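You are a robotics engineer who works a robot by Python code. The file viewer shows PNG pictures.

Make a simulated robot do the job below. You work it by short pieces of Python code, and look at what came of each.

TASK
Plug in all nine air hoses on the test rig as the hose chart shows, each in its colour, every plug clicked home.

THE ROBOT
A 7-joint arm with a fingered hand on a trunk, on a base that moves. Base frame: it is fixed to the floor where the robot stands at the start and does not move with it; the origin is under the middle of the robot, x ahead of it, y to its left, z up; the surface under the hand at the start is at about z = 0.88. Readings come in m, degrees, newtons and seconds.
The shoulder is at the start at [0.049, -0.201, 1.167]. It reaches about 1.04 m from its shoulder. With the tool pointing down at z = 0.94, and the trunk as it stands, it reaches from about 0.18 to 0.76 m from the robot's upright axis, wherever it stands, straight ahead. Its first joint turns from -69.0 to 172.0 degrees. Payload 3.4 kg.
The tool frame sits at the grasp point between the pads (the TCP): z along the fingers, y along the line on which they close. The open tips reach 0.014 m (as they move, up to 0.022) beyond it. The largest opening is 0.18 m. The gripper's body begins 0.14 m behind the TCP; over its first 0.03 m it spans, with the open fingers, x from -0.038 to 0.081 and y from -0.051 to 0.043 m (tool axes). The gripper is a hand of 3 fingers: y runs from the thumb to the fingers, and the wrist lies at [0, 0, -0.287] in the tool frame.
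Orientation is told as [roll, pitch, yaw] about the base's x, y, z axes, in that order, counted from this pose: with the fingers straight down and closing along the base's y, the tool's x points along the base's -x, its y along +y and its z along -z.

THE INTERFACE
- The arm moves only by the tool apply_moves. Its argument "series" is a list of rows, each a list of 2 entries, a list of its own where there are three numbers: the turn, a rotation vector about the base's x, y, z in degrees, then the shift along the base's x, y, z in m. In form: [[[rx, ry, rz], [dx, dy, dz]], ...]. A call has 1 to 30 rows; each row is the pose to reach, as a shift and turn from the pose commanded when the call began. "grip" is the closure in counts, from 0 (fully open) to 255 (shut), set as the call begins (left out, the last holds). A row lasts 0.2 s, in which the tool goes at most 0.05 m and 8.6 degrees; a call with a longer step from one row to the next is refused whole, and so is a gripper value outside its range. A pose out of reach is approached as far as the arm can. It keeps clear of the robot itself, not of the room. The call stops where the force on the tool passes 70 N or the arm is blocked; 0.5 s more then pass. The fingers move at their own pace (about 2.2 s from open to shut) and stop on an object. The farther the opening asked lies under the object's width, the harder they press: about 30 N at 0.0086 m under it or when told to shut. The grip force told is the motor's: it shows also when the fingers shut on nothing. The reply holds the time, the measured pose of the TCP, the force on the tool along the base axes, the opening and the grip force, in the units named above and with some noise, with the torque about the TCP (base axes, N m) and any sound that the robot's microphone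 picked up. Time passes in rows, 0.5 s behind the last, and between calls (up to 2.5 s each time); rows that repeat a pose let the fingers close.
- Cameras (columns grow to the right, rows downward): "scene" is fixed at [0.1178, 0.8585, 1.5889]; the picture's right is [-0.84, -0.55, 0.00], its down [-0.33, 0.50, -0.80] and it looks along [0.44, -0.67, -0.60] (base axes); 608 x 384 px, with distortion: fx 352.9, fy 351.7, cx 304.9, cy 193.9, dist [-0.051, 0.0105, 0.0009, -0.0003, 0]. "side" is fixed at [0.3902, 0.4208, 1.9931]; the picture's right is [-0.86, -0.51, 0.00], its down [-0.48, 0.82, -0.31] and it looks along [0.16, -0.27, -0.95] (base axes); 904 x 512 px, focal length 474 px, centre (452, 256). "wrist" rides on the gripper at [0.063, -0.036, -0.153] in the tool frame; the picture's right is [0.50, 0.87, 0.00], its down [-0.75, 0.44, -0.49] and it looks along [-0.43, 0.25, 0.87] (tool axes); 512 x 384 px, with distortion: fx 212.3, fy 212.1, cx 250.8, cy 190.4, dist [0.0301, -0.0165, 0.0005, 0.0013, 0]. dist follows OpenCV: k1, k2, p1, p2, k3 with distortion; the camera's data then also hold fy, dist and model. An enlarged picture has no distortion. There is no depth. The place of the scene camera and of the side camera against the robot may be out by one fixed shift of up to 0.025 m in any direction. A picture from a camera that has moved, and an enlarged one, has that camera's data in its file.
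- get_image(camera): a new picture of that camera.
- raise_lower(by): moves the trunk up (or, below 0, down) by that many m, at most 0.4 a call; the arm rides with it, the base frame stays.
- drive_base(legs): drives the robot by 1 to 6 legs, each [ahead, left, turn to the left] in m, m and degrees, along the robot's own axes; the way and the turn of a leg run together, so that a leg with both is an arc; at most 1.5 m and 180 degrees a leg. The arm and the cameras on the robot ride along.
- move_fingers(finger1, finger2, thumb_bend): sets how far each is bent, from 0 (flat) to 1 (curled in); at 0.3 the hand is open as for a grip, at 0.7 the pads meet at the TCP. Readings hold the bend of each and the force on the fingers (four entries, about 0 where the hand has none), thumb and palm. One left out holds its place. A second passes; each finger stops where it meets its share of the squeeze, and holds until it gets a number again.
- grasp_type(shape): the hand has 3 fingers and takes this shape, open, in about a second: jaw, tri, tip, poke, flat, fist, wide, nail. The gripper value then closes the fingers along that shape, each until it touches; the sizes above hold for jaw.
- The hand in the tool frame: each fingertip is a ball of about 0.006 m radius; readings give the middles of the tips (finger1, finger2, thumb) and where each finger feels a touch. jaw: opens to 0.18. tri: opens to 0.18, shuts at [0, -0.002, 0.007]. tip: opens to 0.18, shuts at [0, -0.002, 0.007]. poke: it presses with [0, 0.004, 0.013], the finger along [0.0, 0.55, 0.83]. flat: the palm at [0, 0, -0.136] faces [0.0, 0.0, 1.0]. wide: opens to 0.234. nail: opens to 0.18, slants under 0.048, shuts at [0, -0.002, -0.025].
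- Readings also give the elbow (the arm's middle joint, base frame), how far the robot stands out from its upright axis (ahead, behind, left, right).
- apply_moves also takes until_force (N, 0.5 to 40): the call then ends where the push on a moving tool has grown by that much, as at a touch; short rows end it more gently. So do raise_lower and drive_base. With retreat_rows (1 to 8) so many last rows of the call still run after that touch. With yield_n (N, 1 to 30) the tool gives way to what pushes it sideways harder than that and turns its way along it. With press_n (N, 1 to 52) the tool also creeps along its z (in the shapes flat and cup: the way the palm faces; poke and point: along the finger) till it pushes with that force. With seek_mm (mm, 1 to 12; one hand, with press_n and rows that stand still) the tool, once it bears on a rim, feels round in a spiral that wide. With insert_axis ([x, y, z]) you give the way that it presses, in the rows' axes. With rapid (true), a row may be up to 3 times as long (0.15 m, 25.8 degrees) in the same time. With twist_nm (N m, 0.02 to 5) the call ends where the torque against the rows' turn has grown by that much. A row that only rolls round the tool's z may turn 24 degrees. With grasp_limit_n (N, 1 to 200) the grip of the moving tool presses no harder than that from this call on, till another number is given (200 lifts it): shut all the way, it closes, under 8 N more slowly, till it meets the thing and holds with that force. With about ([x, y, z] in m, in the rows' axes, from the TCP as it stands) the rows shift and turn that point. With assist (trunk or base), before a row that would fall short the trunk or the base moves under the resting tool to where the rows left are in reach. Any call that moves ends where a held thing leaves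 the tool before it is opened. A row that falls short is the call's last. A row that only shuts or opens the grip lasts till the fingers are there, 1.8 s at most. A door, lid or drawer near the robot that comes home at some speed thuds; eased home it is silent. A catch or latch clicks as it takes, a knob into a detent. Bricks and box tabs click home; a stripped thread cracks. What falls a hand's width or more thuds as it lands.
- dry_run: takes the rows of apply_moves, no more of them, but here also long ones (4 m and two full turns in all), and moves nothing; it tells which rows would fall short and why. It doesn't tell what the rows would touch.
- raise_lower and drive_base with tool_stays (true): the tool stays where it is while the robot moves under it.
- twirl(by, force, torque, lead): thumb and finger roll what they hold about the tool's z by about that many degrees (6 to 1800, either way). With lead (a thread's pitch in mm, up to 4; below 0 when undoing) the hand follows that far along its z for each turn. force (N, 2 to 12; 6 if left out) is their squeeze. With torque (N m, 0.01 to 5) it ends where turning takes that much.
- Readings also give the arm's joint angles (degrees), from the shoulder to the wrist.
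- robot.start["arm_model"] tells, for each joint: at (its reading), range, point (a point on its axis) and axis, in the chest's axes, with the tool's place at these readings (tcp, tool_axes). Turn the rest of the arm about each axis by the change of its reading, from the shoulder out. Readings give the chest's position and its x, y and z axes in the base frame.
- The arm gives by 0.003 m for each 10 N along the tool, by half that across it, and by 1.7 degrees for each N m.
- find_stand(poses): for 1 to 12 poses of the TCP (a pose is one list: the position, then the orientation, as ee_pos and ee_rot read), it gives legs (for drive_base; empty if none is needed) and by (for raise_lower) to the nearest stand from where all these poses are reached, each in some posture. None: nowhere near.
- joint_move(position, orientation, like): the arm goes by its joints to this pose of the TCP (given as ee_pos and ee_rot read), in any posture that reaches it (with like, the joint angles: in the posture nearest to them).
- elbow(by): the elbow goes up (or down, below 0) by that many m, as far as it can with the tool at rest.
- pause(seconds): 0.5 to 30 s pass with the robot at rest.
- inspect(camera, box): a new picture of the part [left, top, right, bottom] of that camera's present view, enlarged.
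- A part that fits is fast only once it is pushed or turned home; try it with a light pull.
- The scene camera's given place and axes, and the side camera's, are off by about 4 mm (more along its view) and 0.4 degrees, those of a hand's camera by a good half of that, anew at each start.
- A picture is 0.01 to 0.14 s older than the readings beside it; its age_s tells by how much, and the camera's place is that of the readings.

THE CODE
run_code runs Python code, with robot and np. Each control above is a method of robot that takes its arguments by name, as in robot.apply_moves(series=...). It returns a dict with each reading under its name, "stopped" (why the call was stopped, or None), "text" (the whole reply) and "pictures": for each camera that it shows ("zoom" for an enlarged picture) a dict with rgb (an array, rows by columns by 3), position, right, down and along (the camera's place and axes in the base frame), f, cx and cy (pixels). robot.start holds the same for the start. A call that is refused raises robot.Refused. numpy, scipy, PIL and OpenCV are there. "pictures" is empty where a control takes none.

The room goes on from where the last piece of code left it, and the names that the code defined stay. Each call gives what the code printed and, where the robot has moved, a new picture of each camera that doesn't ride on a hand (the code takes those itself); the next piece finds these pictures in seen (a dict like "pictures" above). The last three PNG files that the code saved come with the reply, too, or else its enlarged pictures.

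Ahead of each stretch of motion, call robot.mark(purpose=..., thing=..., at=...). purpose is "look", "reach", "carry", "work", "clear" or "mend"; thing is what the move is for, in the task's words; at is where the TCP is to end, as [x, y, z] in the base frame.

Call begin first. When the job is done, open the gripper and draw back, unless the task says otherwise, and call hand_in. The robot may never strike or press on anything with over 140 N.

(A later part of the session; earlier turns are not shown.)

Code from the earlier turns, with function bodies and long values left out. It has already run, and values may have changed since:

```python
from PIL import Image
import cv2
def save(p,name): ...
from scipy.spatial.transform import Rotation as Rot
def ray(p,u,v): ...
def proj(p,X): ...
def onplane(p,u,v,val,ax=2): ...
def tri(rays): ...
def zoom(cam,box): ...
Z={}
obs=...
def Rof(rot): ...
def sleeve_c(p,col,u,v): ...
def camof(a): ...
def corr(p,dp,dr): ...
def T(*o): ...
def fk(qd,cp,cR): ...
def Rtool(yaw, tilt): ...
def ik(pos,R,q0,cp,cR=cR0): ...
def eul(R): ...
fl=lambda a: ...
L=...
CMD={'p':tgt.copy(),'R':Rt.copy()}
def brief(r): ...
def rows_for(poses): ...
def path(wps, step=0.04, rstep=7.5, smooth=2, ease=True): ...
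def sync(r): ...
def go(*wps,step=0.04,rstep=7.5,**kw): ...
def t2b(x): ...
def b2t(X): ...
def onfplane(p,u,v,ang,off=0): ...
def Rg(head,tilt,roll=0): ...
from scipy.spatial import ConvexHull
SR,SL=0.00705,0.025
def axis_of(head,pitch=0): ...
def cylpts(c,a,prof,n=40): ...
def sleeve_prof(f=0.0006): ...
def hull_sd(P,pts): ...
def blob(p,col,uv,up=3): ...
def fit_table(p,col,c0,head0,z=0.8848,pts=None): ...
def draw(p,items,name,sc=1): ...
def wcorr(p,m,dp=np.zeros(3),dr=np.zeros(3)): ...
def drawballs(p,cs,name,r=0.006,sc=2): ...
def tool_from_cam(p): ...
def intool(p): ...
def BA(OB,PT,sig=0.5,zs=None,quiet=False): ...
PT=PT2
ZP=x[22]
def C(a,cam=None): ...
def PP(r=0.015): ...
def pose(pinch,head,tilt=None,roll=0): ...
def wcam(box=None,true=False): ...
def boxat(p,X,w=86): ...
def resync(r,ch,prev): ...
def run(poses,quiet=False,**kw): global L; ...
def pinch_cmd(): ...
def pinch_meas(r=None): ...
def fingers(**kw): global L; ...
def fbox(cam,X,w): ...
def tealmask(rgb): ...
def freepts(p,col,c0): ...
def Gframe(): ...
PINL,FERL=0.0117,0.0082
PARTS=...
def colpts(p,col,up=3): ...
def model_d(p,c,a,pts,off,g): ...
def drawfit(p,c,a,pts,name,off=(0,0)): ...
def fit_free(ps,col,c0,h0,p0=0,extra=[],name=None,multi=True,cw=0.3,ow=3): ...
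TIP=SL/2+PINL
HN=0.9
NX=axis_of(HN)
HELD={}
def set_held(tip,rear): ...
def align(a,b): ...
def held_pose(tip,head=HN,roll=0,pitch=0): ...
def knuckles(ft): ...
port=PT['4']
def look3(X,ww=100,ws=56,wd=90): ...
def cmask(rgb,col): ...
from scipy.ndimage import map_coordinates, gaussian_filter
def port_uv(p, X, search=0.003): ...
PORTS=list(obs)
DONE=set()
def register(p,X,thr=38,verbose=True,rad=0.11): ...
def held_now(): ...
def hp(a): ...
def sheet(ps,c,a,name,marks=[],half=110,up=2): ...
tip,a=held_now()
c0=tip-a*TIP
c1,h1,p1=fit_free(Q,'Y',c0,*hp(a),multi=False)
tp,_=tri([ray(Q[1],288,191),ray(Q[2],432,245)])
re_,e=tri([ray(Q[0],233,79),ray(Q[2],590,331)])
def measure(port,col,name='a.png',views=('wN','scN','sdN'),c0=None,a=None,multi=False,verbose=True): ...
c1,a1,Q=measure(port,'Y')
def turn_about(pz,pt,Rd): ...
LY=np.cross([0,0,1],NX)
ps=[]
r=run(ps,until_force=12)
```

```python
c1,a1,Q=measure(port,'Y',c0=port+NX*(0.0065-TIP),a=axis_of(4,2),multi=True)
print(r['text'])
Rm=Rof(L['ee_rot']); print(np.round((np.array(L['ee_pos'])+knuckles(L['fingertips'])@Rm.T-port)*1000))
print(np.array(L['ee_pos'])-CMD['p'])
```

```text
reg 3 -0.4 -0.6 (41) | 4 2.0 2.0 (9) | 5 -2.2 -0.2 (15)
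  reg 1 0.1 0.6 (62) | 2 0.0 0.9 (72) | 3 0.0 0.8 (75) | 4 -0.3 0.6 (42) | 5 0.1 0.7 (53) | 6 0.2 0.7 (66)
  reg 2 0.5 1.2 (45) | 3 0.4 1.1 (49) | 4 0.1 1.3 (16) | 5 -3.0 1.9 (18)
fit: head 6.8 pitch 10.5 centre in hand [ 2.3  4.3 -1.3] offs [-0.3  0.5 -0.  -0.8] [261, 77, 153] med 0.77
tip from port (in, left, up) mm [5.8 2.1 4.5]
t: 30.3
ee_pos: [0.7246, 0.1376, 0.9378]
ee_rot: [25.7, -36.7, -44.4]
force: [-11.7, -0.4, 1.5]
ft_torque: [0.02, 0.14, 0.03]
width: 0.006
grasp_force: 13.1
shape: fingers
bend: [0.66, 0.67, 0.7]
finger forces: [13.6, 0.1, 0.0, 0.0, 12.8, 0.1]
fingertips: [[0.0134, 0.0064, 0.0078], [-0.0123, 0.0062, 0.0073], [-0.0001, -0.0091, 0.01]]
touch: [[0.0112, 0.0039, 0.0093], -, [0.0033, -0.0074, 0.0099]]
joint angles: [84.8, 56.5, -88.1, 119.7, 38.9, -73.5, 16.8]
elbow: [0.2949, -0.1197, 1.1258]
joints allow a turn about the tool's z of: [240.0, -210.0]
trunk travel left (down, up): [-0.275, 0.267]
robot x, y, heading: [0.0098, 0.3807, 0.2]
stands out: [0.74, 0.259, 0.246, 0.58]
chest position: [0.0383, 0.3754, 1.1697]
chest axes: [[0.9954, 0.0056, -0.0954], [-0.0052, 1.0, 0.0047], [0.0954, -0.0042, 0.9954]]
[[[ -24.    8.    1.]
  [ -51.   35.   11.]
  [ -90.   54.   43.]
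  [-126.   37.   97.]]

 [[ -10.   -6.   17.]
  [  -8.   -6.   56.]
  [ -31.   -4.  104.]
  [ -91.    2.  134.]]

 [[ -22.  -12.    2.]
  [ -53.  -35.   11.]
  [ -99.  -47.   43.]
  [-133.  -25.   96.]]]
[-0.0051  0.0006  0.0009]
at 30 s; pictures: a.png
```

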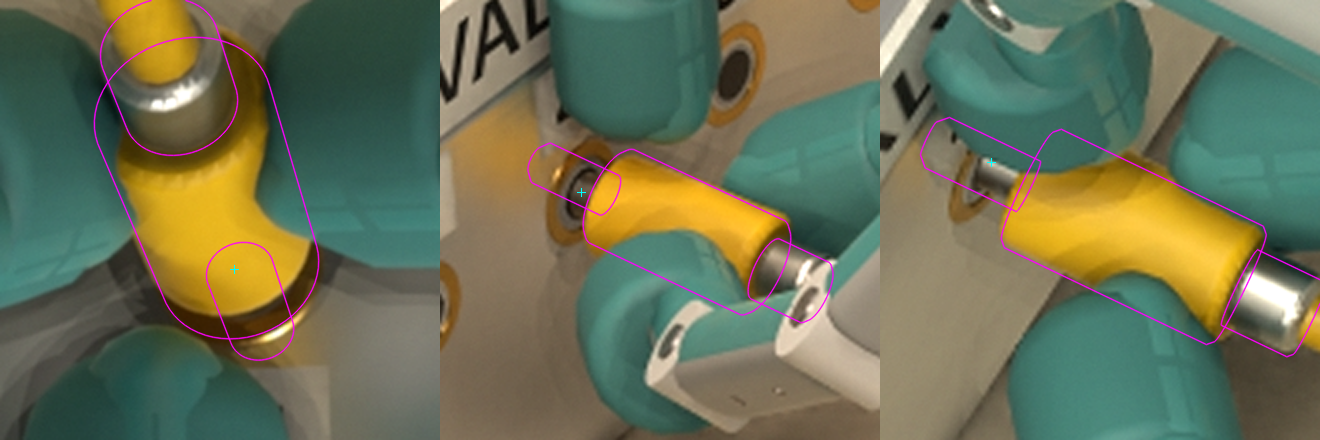

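```python
r=fingers(finger2=0.69)
Rd=Rot.from_euler('z',-4.5,degrees=True).as_matrix()@Rot.from_rotvec(LY*np.radians(6)).as_matrix()
p0=(CMD['p'].copy(),CMD['R'].copy()); piv=port-NX*0.007
ps=[]
for f_ in (0.33,0.66,1.0):
    ps.append(turn_about(p0,piv,Rot.from_rotvec(Rot.from_matrix(Rd).as_rotvec()*f_).as_matrix()))
r=run(ps)
look3(port-NX*0.015,ws=50,wd=80)
```

```text
t: 31.2; ee_pos: [0.7249, 0.1377, 0.9379]; ee_rot: [25.7, -36.7, -44.4]; force: [-12.1, -0.6, 1.3]; ft_torque: [0.01, 0.12, 0.03]; width: 0.006; grasp_force: 13.1; bend: [0.66, 0.69, 0.7]; finger forces: [13.6, 0.0, 0.0, 0.0, 12.8, 0.0]; fingertips: [[0.0134, 0.0064, 0.0078], [-0.0067, 0.0043, 0.0066], [-0.0001, -0.0091, 0.01]]; joint angles: [84.8, 56.5, -88.1, 119.6, 39.0, -73.5, 16.8]
   >> mean force: [-11.86, -0.54, 0.99] | touch: [[0.0127, 0.0039, 0.0091], -, [0.003, -0.0074, 0.0103]]
t: 32.2; ee_pos: [0.7267, 0.1379, 0.9371]; ee_rot: [20.8, -32.6, -46.2]; force: [-9.6, -0.4, 1.1]; ft_torque: [0.04, 0.1, 0.0]; width: 0.0058; grasp_force: 13.7; bend: [0.66, 0.69, 0.7]; finger forces: [13.9, 0.0, 0.1, 0.1, 12.7, 0.1]; fingertips: [[0.0141, 0.0059, 0.0081], [-0.0067, 0.0043, 0.0066], [-0.0001, -0.0091, 0.01]]; joint angles: [87.4, 52.5, -86.8, 115.8, 47.0, -80.0, 17.1]
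   >> touch: [[0.0123, 0.0026, 0.0094], -, [0.003, -0.007, 0.0095]] | joints allow a turn about the tool's z of: [240.0, -210.0]
at 32 s; pictures: scene, side, a.png, b.png, c.png
```

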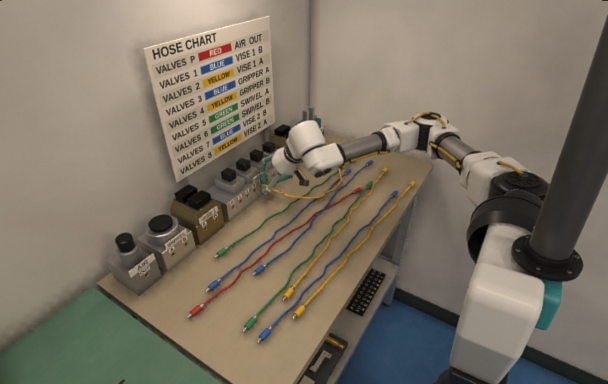

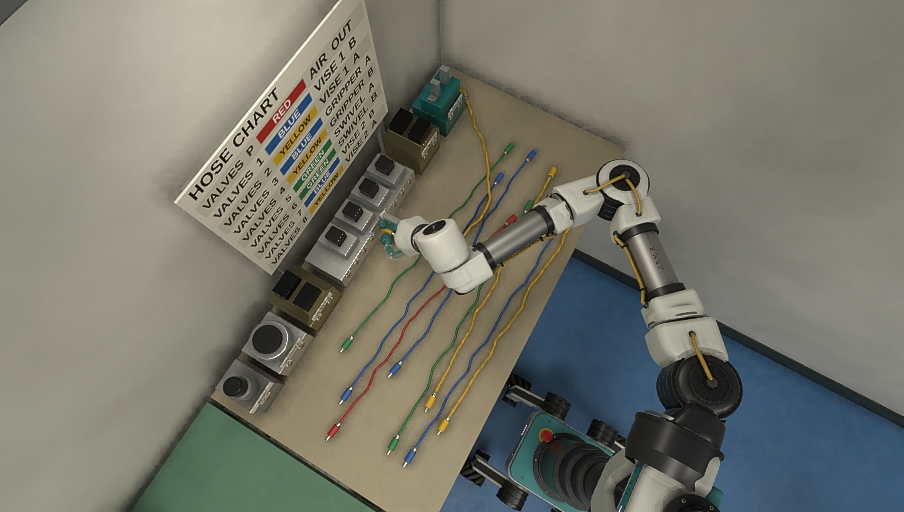

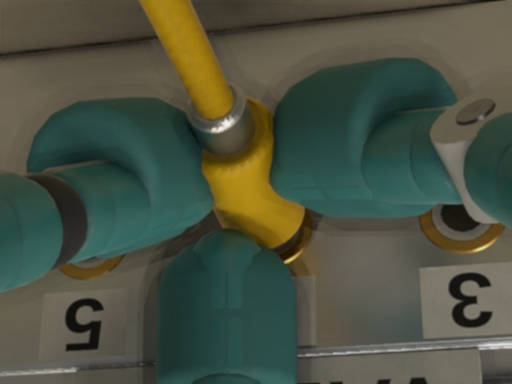

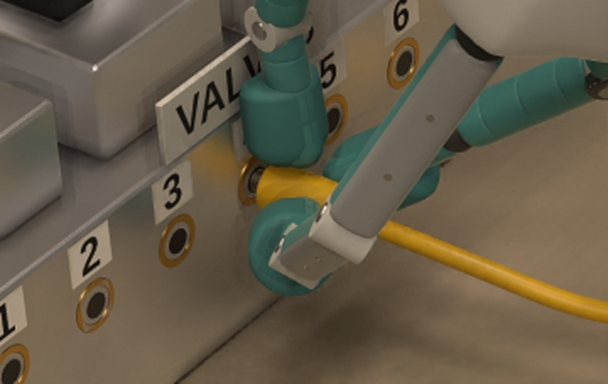

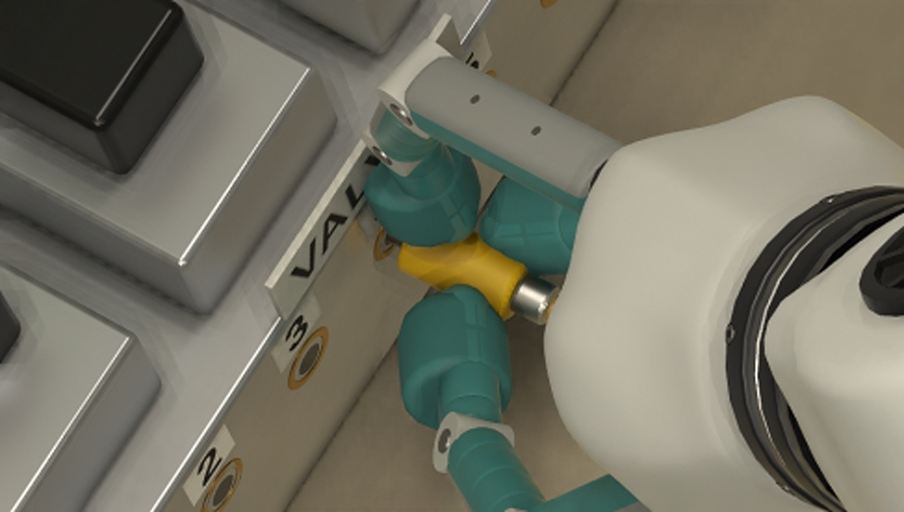

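```python
c1,a1,Q=measure(port,'Y',c0=port+NX*(0.0065-TIP)+[0,-0.002,0],a=axis_of(9,2),multi=True,views=('sdN','wN','scN'))
re_,e=tri([ray(Q[1],215,108),ray(Q[0],551,307)]); print((re_-port)*1000,e)
Rm=Rof(L['ee_rot']); print(np.round((np.array(L['ee_pos'])+knuckles(L['fingertips'])@Rm.T-port)*1000))
```

```text
reg 2 0.5 1.2 (45) | 3 0.4 1.1 (50) | 4 0.2 1.1 (15) | 5 -1.1 2.2 (13)
  reg 3 -0.7 -0.3 (39) | 4 1.3 2.2 (11) | 5 -3.0 -1.0 (14)
  reg 1 0.1 0.6 (62) | 2 0.0 0.9 (72) | 3 0.0 0.8 (76) | 4 -0.5 0.8 (27) | 5 0.2 0.5 (42) | 6 0.2 0.7 (69)
fit: head 4.8 pitch 3.7 centre in hand [ 3.6  2.6 -3.5] offs [ 0.6 -0.4 -0.8 -0. ] [79, 217, 77] med 0.45
tip from port (in, left, up) mm [6.8 0.3 0.5]
[-38.1261  -2.599   -1.5614] [2.0596977026507337e-05, 2.059697702640512e-05]
[[[ -23.    9.   -0.]
  [ -46.   38.   13.]
  [ -80.   59.   48.]
  [-112.   45.  105.]]

 [[ -13.   -5.   12.]
  [  -5.   -6.   50.]
  [ -21.   -3.  103.]
  [ -75.    7.  139.]]

 [[ -22.  -12.    2.]
  [ -54.  -32.   13.]
  [ -97.  -41.   50.]
  [-123.  -16.  106.]]]
at 32 s; pictures: a.png
```

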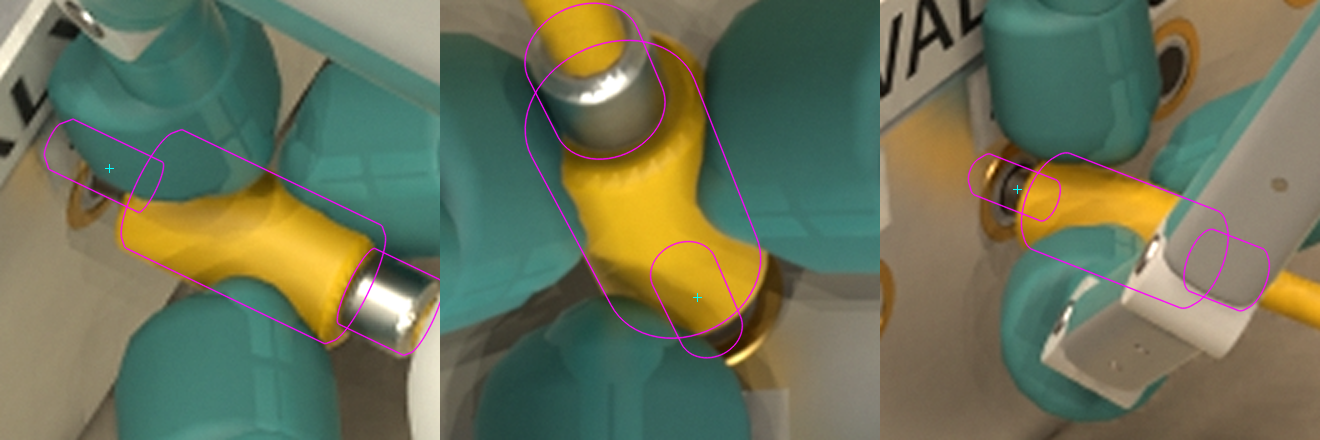

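```python
p0=(CMD['p'].copy(),CMD['R'].copy())
side=LY*0.0016+np.array([0,0,0.0012])
ps=[(p0[0]+side+NX*d,p0[1]) for d in (0.001,0.003,0.005,0.007,0.009)]
r=run(ps,until_force=12)
look3(port-NX*0.015,ws=50,wd=80)
```

```text
t: 33.8; ee_pos: [0.732, 0.14, 0.9418]; ee_rot: [20.8, -32.6, -46.5]; force: [-20.4, -2.5, 3.9]; ft_torque: [0.01, -0.11, -0.1]; width: 0.0049; grasp_force: 17.9; bend: [0.66, 0.7, 0.7]; finger forces: [13.1, 8.9, 0.0, 0.0, 13.6, 0.0]; fingertips: [[0.0175, 0.0018, 0.007], [-0.0058, 0.0016, 0.0071], [0.0002, -0.0078, 0.0088]]; joint angles: [87.5, 51.5, -86.7, 114.5, 47.1, -80.1, 16.8]
   >> touch: [[0.0148, -0.0007, 0.0085], [-0.0269, 0.016, -0.011], [0.003, -0.0075, 0.0103]] | joints allow a turn about the tool's z of: [240.0, -200.0]
at 34 s; pictures: scene, side, a.png, b.png, c.png
```

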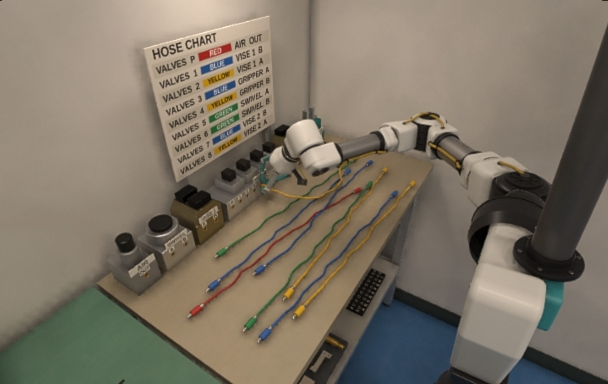

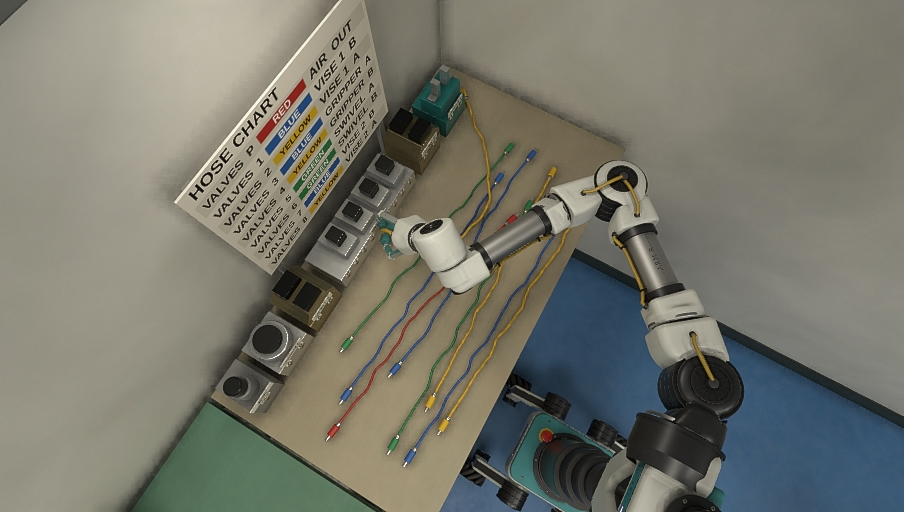

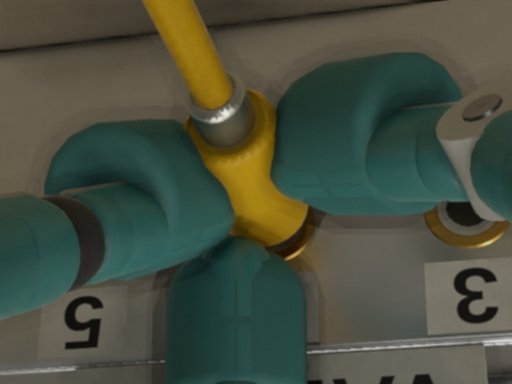

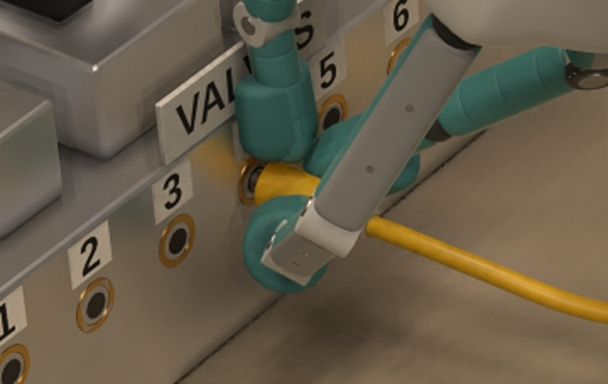

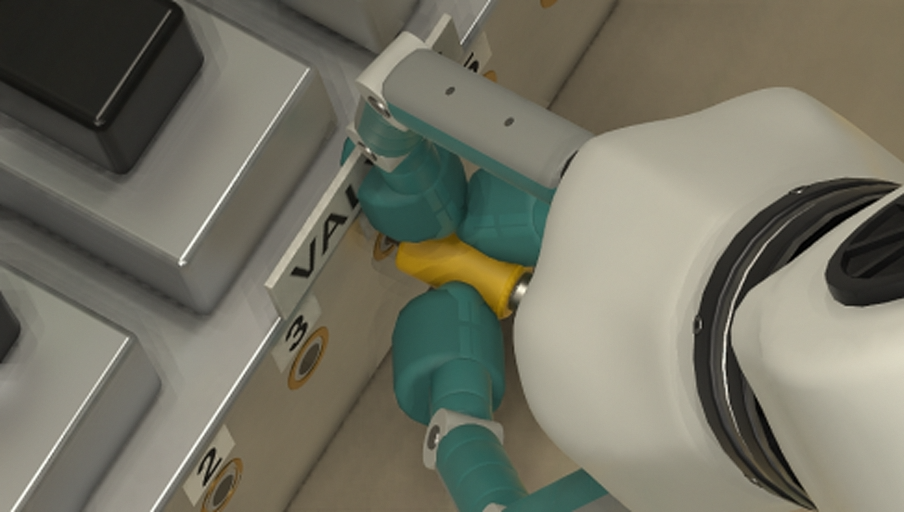

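```python
p0=(CMD['p'].copy(),CMD['R'].copy())
robot.mark(purpose='mend',thing='yellow hose plug at VALVES 4',at=fl(p0[0]-NX*0.015))
for d in (0.007,0.012,0.016):
    r=run([(p0[0]-NX*d,p0[1])])
    if r['force'][0]>0.8: break
look3(port-NX*0.015,ws=50,wd=80)
```

```text
t: 34.4; ee_pos: [0.7306, 0.1387, 0.9398]; ee_rot: [21.0, -32.8, -46.6]; force: [-11.5, -2.3, 2.0]; ft_torque: [0.05, -0.02, -0.06]; width: 0.0042; grasp_force: 16.8; bend: [0.66, 0.69, 0.7]; finger forces: [12.8, 6.6, 0.0, 0.0, 14.3, 0.0]; fingertips: [[0.016, 0.0043, 0.0083], [-0.0067, 0.004, 0.0084], [-0.0002, -0.0059, 0.0092]]; joint angles: [87.3, 52.0, -86.6, 115.4, 46.5, -80.2, 17.3]
   >> touch: [[0.014, 0.0018, 0.009], [-0.0202, 0.0156, 0.0002], [0.0026, -0.0053, 0.0118]] | joints allow a turn about the tool's z of: [240.0, -210.0]
t: 35.1; ee_pos: [0.7278, 0.1389, 0.9403]; ee_rot: [21.1, -32.8, -46.6]; force: [-3.2, -2.3, 0.0]; ft_torque: [-0.05, -0.04, -0.01]; width: 0.0036; grasp_force: 15.2; bend: [0.66, 0.68, 0.7]; finger forces: [11.4, 5.0, 0.1, 0.0, 14.0, 0.0]; fingertips: [[0.0153, 0.0053, 0.0082], [-0.009, 0.0071, 0.009], [-0.0004, -0.0049, 0.0086]]; joint angles: [88.3, 52.5, -87.9, 116.2, 46.7, -80.0, 18.0]
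   >> touch: [[0.0138, 0.0046, 0.0099], [-0.0155, 0.0166, 0.009], [0.0032, -0.004, 0.0113]] | joints allow a turn about the tool's z of: [240.0, -210.0]
t: 35.9; ee_pos: [0.7269, 0.1384, 0.9389]; ee_rot: [21.3, -33.1, -46.7]; force: [4.2, -2.1, 1.2]; ft_torque: [-0.04, -0.08, -0.03]; width: 0.0033; grasp_force: 12.2; bend: [0.66, 0.7, 0.7]; finger forces: [9.5, 0.0, 0.0, 0.1, 14.9, 0.0]; fingertips: [[0.0137, 0.0082, 0.0077], [-0.007, 0.0034, 0.0063], [0.0001, -0.0037, 0.0091]]; joint angles: [88.2, 52.8, -87.8, 116.9, 46.3, -80.2, 18.4]
   >> touch: [[0.0137, 0.0044, 0.01], -, [0.0025, -0.0041, 0.0121]] | joints allow a turn about the tool's z of: [240.0, -210.0]
at 36 s; pictures: scene, side, a.png, b.png, c.png
```

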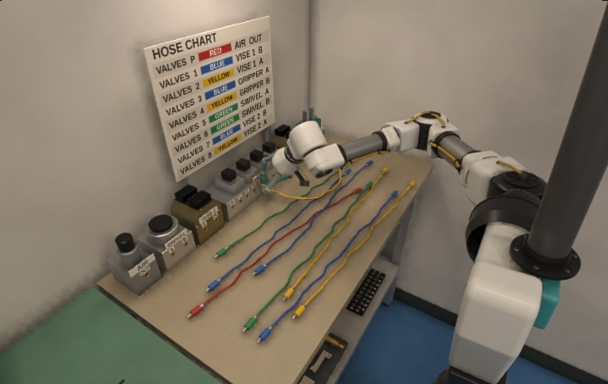

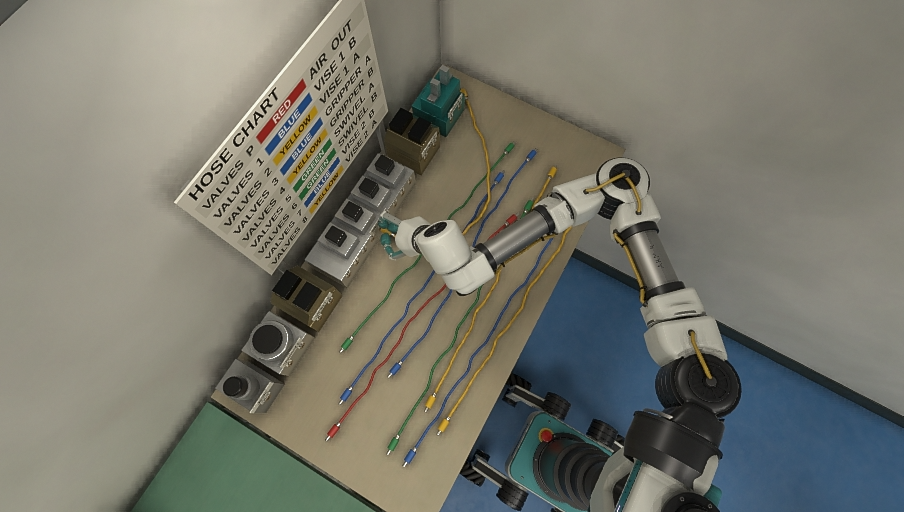

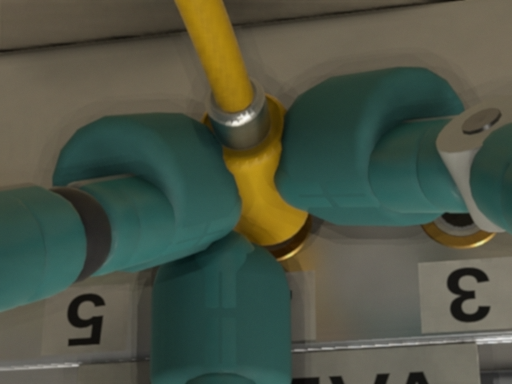

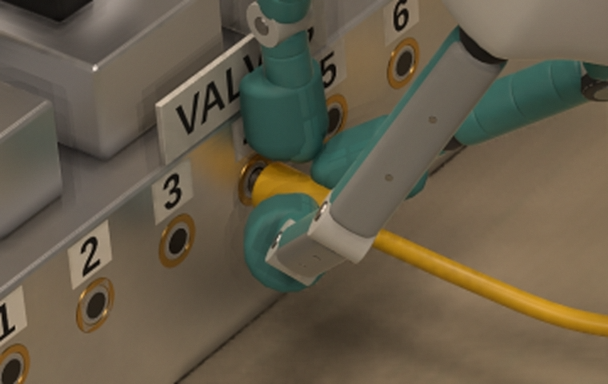

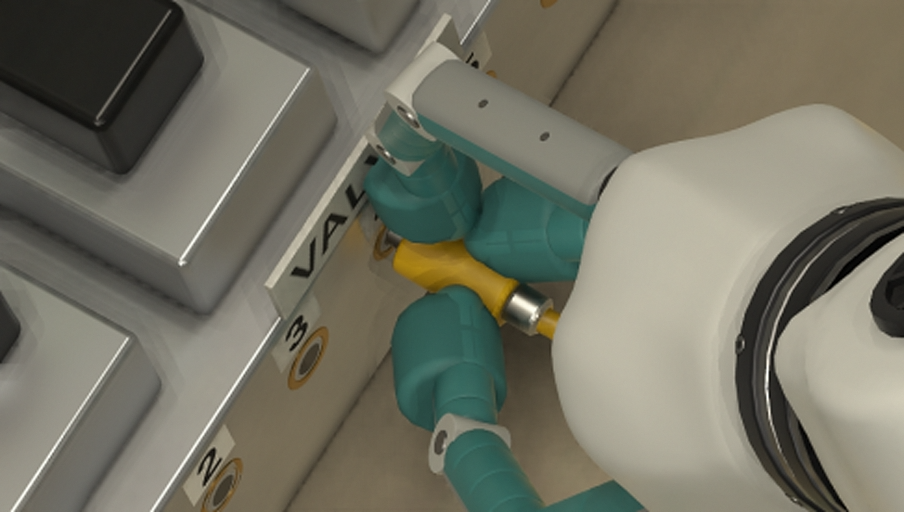

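```python
r=fingers(finger1=0.635,thumb_bend=0.645,finger2=0.675)
look3(port-NX*0.02,ws=50,wd=80)
print(np.array(L['ee_pos'])-CMD['p'])
```

```text
t: 36.8; ee_pos: [0.7236, 0.1389, 0.9376]; ee_rot: [21.0, -32.8, -46.3]; force: [0.8, -0.4, -0.3]; ft_torque: [0.03, 0.03, -0.01]; width: 0.0212; grasp_force: 0.2; bend: [0.63, 0.67, 0.65]; finger forces: [0.0, 0.1, 0.0, 0.0, 0.0, 0.0]; fingertips: [[0.0201, 0.011, 0.0085], [-0.0109, 0.0073, 0.0083], [0.0003, -0.0206, 0.0086]]; joint angles: [88.1, 52.9, -87.8, 117.0, 46.6, -80.1, 18.3]
   >> mean force: [1.58, -0.3, 0.41]
[-0.0001 -0.0005 -0.0018]
at 37 s; pictures: scene, side, a.png, b.png, c.png
```

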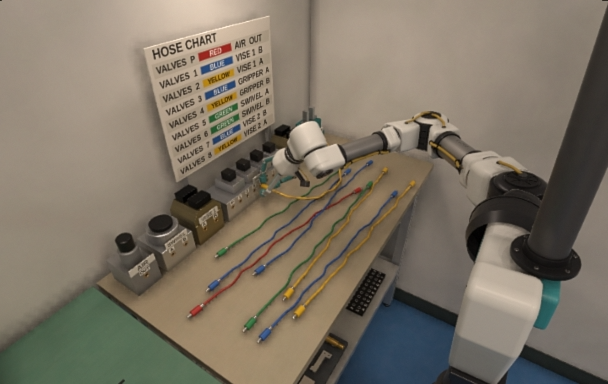

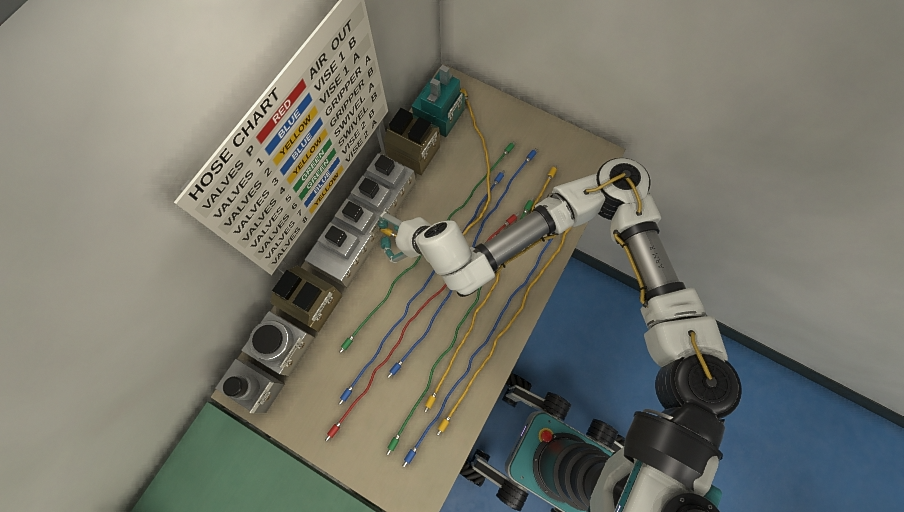

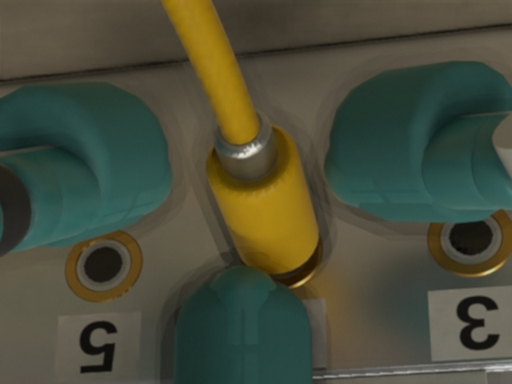

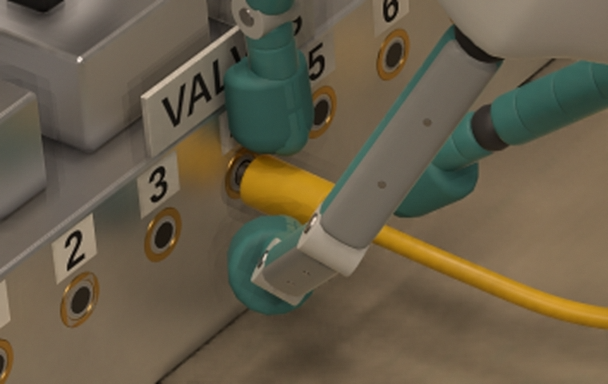

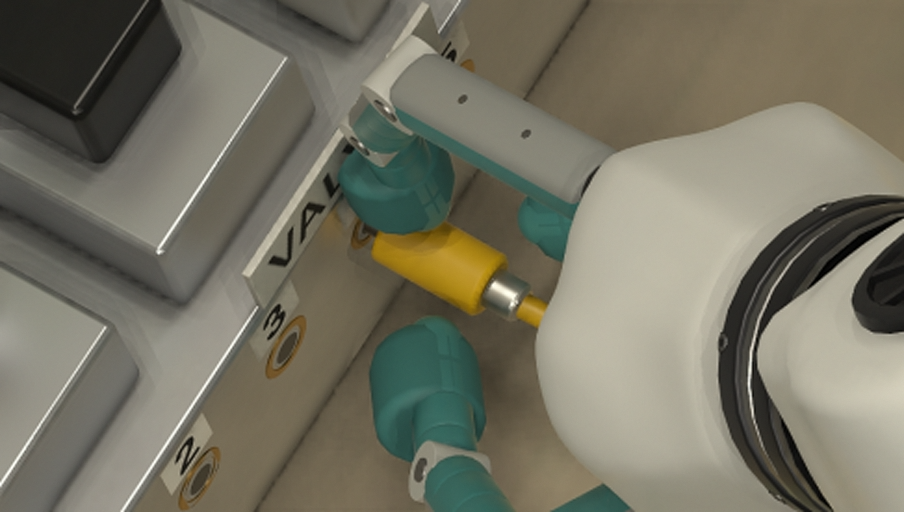

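```python
c1,a1,Q=measure(port,'Y',c0=port+NX*(0.0075-TIP),a=axis_of(1,3),multi=True)
def push_pose(pt,tilt=58,roll=0,head=HN,lat=0.001):
    R=Rg(head,tilt,roll); return (pt-R@(PP(0.011)+np.array([0.5,0.866,0])*lat),R)
pt=c1-a1*(SL/2+0.0065)
r=go(push_pose(pt+[0,0,0.001]),step=0.006,rstep=5)
print(pinch_meas()-pinch_cmd())
look3(port-NX*0.025,ws=50,wd=80)
```

```text
reg 3 0.7 1.2 (71) | 4 2.3 4.0 (11) | 5 0.5 1.0 (73)
  reg 2 0.0 0.6 (72) | 3 -0.0 0.5 (77) | 4 -3.0 2.9 (21) | 5 0.2 0.5 (55) | 6 0.1 0.7 (68)
  reg 2 0.4 1.2 (46) | 3 0.4 1.0 (51) | 4 0.2 1.2 (13) | 5 2.9 0.8 (16)
fit: head 0.7 pitch 3.5 centre in hand [10.4  3.8 -3.1] offs [-2.5 -0.9 -0.2 -0.1] [359, 115, 257] med 0.43
tip from port (in, left, up) mm [6.7 0.1 0.6]
t: 39.1; ee_pos: [0.7107, 0.1407, 0.9314]; ee_rot: [38.2, -47.2, -46.1]; force: [0.4, 0.3, -0.4]; ft_torque: [0.0, -0.01, 0.01]; width: 0.021; grasp_force: 0.1; bend: [0.63, 0.67, 0.65]; finger forces: [0.0, 0.0, 0.0, 0.1, 0.0, 0.0]; fingertips: [[0.019, 0.0108, 0.0075], [-0.0109, 0.0073, 0.0083], [0.0003, -0.0206, 0.0086]]; joint angles: [75.8, 63.8, -90.7, 125.5, 13.5, -61.9, 23.1]
   >> joints allow a turn about the tool's z of: [250.0, -220.0]
[ 0.0005  0.0004 -0.0009]
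at 39 s; pictures: scene, side, a.png, b.png, c.png
```

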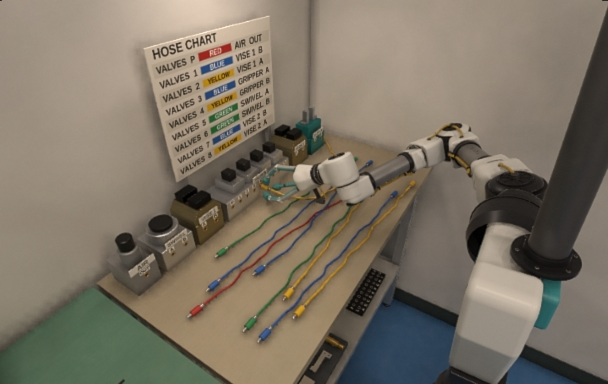

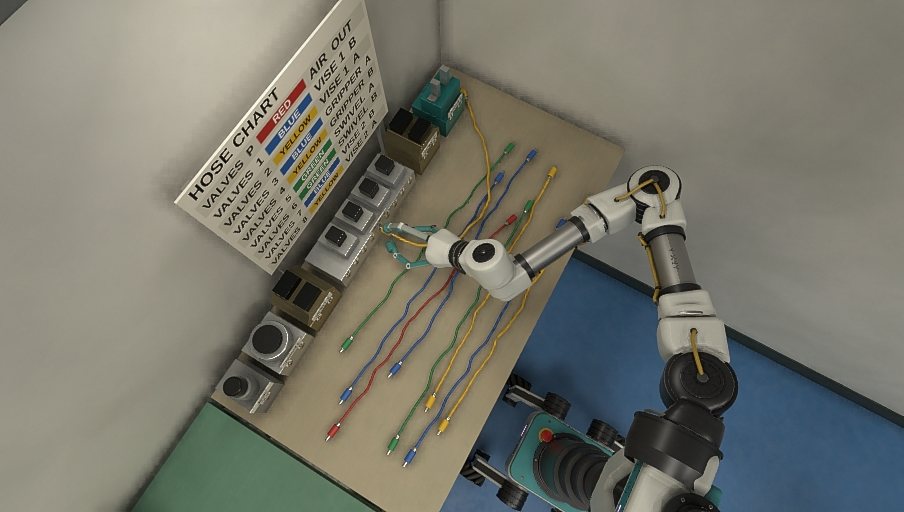

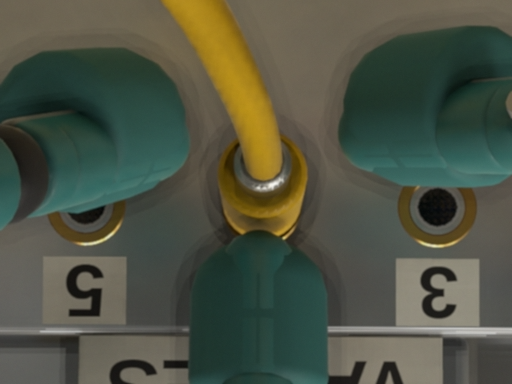

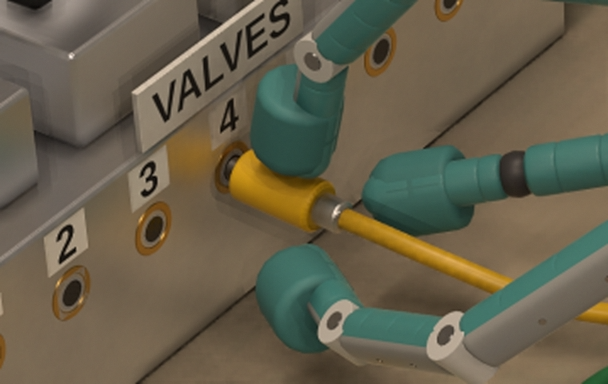

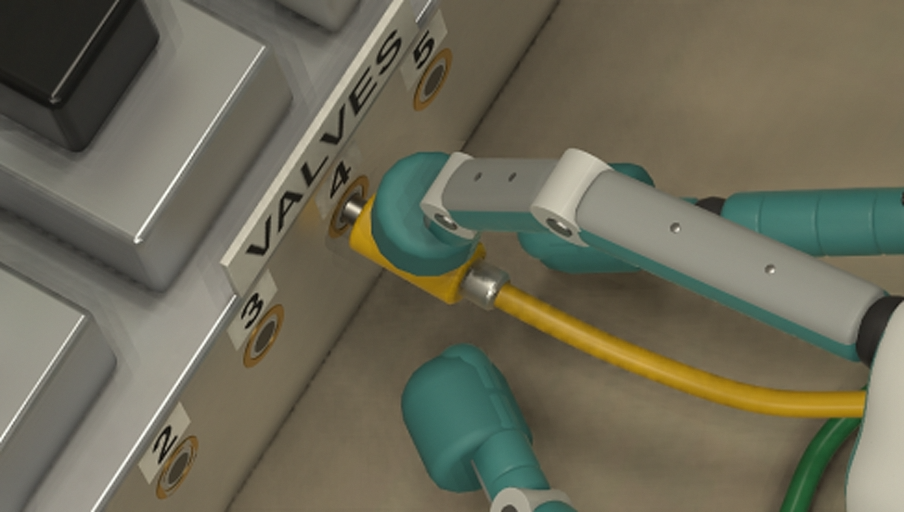

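```python
robot.mark(purpose='work',thing='yellow hose plug into VALVES 4',at=fl(CMD['p']+NX*0.007))
r=fingers(finger1=0.73,thumb_bend=0.73)
Z['wN']=wcam([208,130,294,195]); save(Z['wN'],'a.png')
p0=(CMD['p'].copy(),CMD['R'].copy())
r=run([(p0[0]+NX*d,p0[1]) for d in (0.003,0.006,0.009,0.012,0.014)],until_force=18)
print(np.array(L['ee_pos'])-CMD['p'])
Z['wN']=wcam([198,125,304,205]); save(Z['wN'],'b.png')
Z['scN']=zoom('scene',fbox('scene',port-NX*0.02,50)); Z['sdN']=zoom('side',fbox('side',port-NX*0.02,80)); save(Z['scN'],'c.png')
```

```text
t: 40.0; ee_pos: [0.7088, 0.1409, 0.9327]; ee_rot: [38.6, -47.1, -46.5]; force: [-4.6, -0.6, 0.2]; ft_torque: [-0.03, 0.05, -0.04]; width: 0.0009; grasp_force: 9.4; bend: [0.68, 0.67, 0.7]; finger forces: [8.5, 0.0, 0.0, 0.1, 10.2, 0.0]; fingertips: [[0.0077, 0.0096, 0.007], [-0.0109, 0.0073, 0.0083], [-0.0002, -0.0055, 0.0067]]; joint angles: [75.7, 64.0, -90.6, 125.6, 13.3, -61.8, 23.4]
   >> mean force: [-2.2, -0.57, 0.22] | touch: [[0.0074, 0.0053, 0.0068], -, [0.0035, -0.003, 0.0074]]
t: 41.5; ee_pos: [0.7155, 0.1403, 0.9322]; ee_rot: [38.6, -47.2, -46.4]; force: [-18.2, -1.7, 1.2]; ft_torque: [0.0, 0.15, 0.02]; width: 0.0005; grasp_force: 14.4; bend: [0.68, 0.67, 0.7]; finger forces: [11.4, 0.0, 0.0, 0.0, 16.5, 0.0]; fingertips: [[0.0086, 0.0068, 0.0057], [-0.0109, 0.0073, 0.0083], [-0.0001, -0.0059, 0.0074]]; joint angles: [75.9, 63.1, -90.3, 124.0, 14.1, -61.1, 22.7]
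   >> touch: [[0.0075, 0.0047, 0.0072], -, [0.0009, -0.0039, 0.009]] | joints allow a turn about the tool's z of: [250.0, -220.0] | heard: snap
[-0.0087 -0.0002 -0.0001]
at 42 s; pictures: scene, side, a.png, b.png, c.png
```

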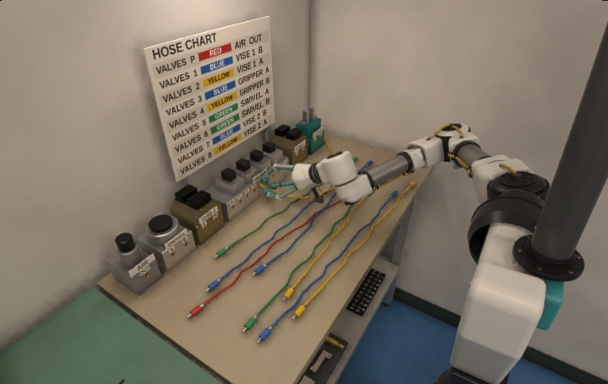

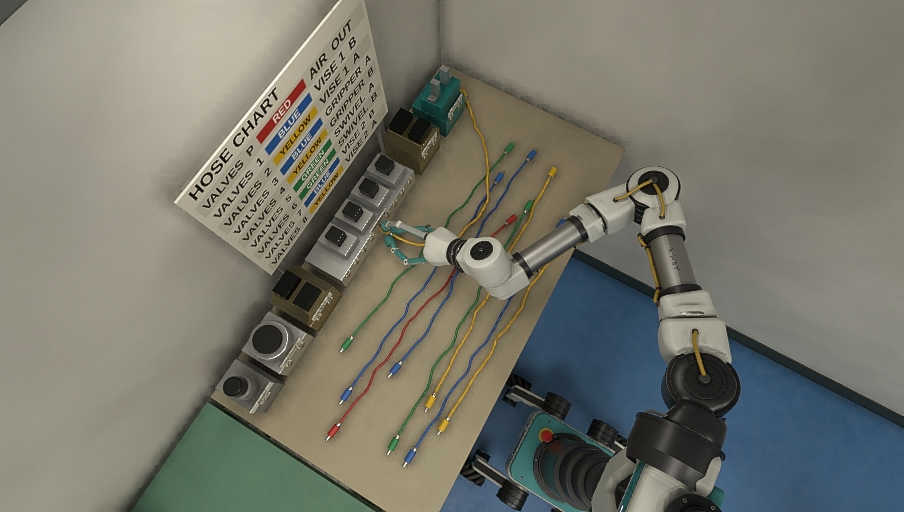

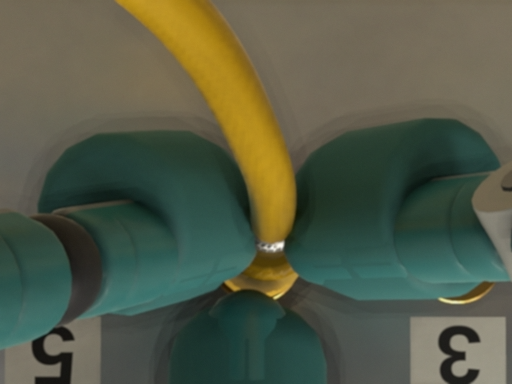

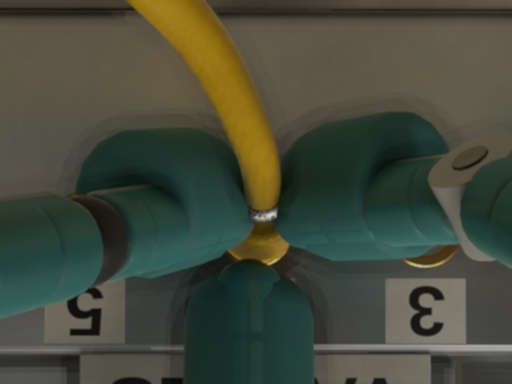

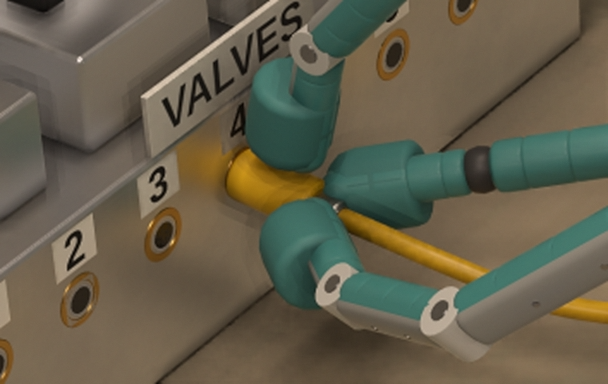

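```python
p0=(CMD['p'].copy(),CMD['R'].copy())
r=run([(p0[0]-NX*d,p0[1]) for d in (0.006,0.011,0.015)])
Z['scN']=zoom('scene',fbox('scene',port-NX*0.02,50)); save(Z['scN'],'a.png')
Z['sd_a']=zoom('side',[430,60,560,200]); save(Z['sd_a'],'b.png')
Z['sc_a']=zoom('scene',[295,110,385,180]); save(Z['sc_a'],'c.png')
```

```text
t: 42.6; ee_pos: [0.7129, 0.1388, 0.9327]; ee_rot: [39.0, -47.5, -46.9]; force: [5.9, -0.4, 0.3]; ft_torque: [0.0, -0.09, -0.01]; width: 0.0; grasp_force: 9.0; bend: [0.69, 0.67, 0.7]; finger forces: [7.9, 0.0, 0.0, 0.0, 9.3, 0.0]; fingertips: [[0.0054, 0.0088, 0.0062], [-0.0109, 0.0073, 0.0083], [0.0006, -0.0054, 0.008]]; joint angles: [75.1, 64.0, -90.0, 125.3, 12.7, -61.6, 23.5]
   >> touch: [[0.0061, 0.0048, 0.0092], -, [0.0017, -0.0019, 0.0076]] | joints allow a turn about the tool's z of: [250.0, -220.0]
at 43 s; pictures: scene, side, a.png, b.png, c.png
```

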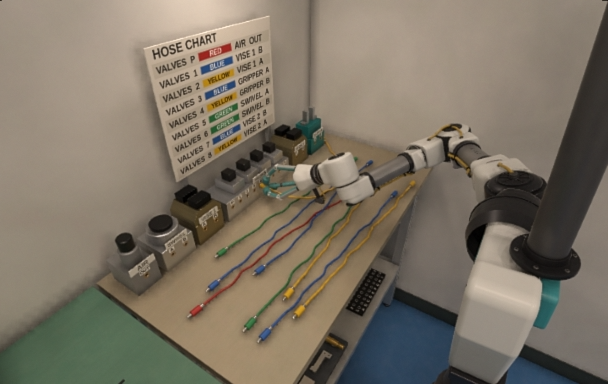

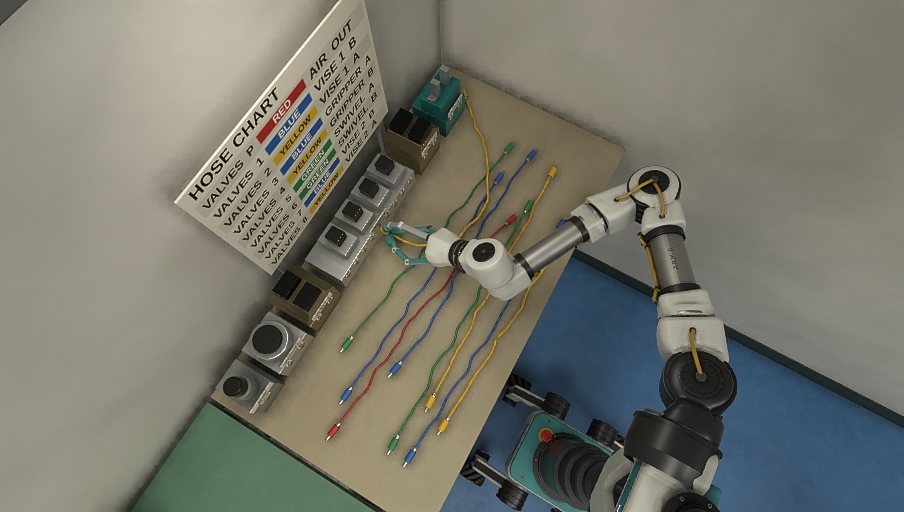

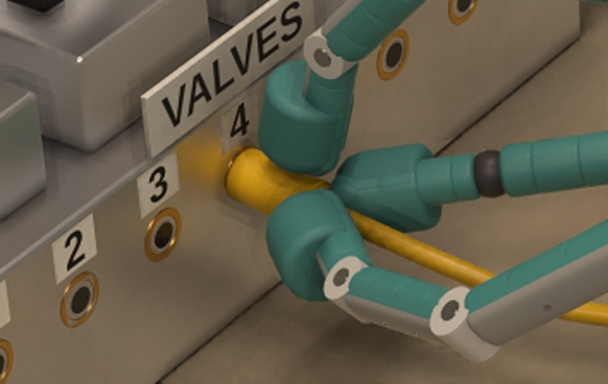

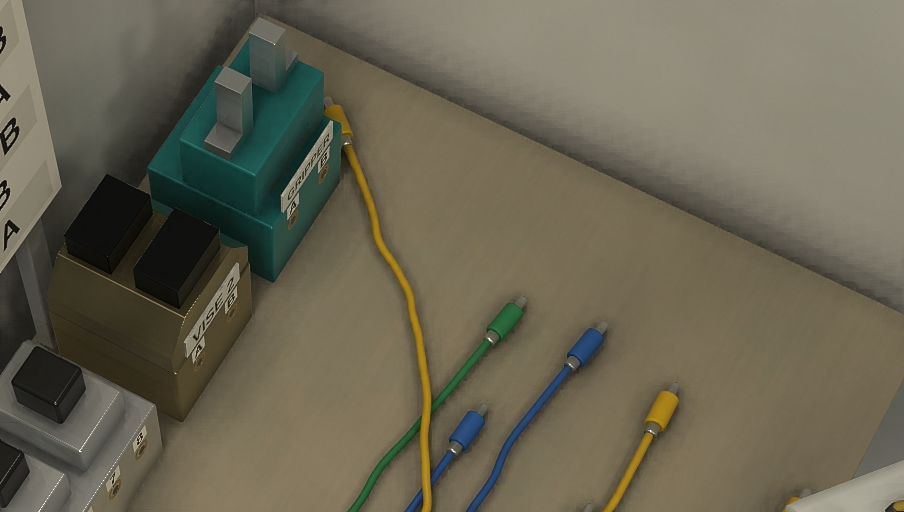

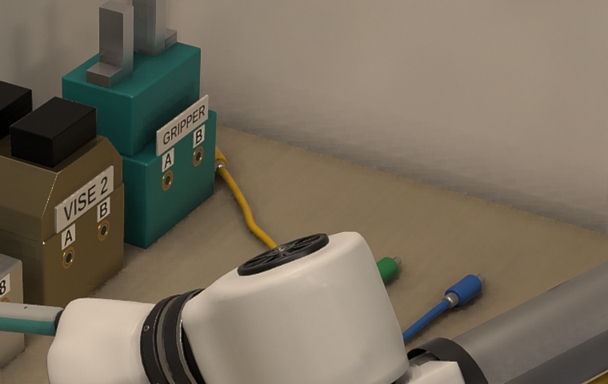

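```python
DONE.add('4')
Z['sd_b']=zoom('side',[435,70,505,125]); save(Z['sd_b'],'a.png')
p=register(C('sd_a'),PT['GB'],thr=25)
for nm,uv in [('tip',(329,99)),('sleeve rear',(345,134)),('ferrule rear',(349,147)),('h1',(363,180)),('h2',(382,245)),('h3',(411,295)),('h4',(428,400)),('h5',(428,505))]: print(nm,onplane(p,*uv,ZP if nm[0]!='h' else ZP-0.004))
print('corner top',onplane(p,341,124,0.950),'corner bottom',onplane(p,340,178,0.881),'left',onplane(p,274,281,0.881),onplane(p,274,223,0.950))
print('table edge',onplane(p,263,16,0.881),onplane(p,900,313,0.881))
```

```text
reg GA -0.1 -0.2 (10) | GB -0.0 -0.0 (11)
tip [ 0.7972 -0.3261  0.8878]
sleeve rear [ 0.7714 -0.3053  0.8878]
ferrule rear [ 0.7631 -0.297   0.8878]
h1 [ 0.7412 -0.2799  0.8838]
h2 [ 0.7016 -0.2387  0.8838]
h3 [ 0.6629 -0.2131  0.8838]
h4 [ 0.611  -0.1452  0.8838]
h5 [ 0.5713 -0.0741  0.8838]
corner top [ 0.7563 -0.2703  0.95  ] corner bottom [ 0.7577 -0.2745  0.881 ] left [ 0.7552 -0.1743  0.881 ] [ 0.7557 -0.1769  0.95  ]
table edge [ 0.8816 -0.3706  0.881 ] [ 0.352  -0.3807  0.881 ]
at 43 s; pictures: a.png
```

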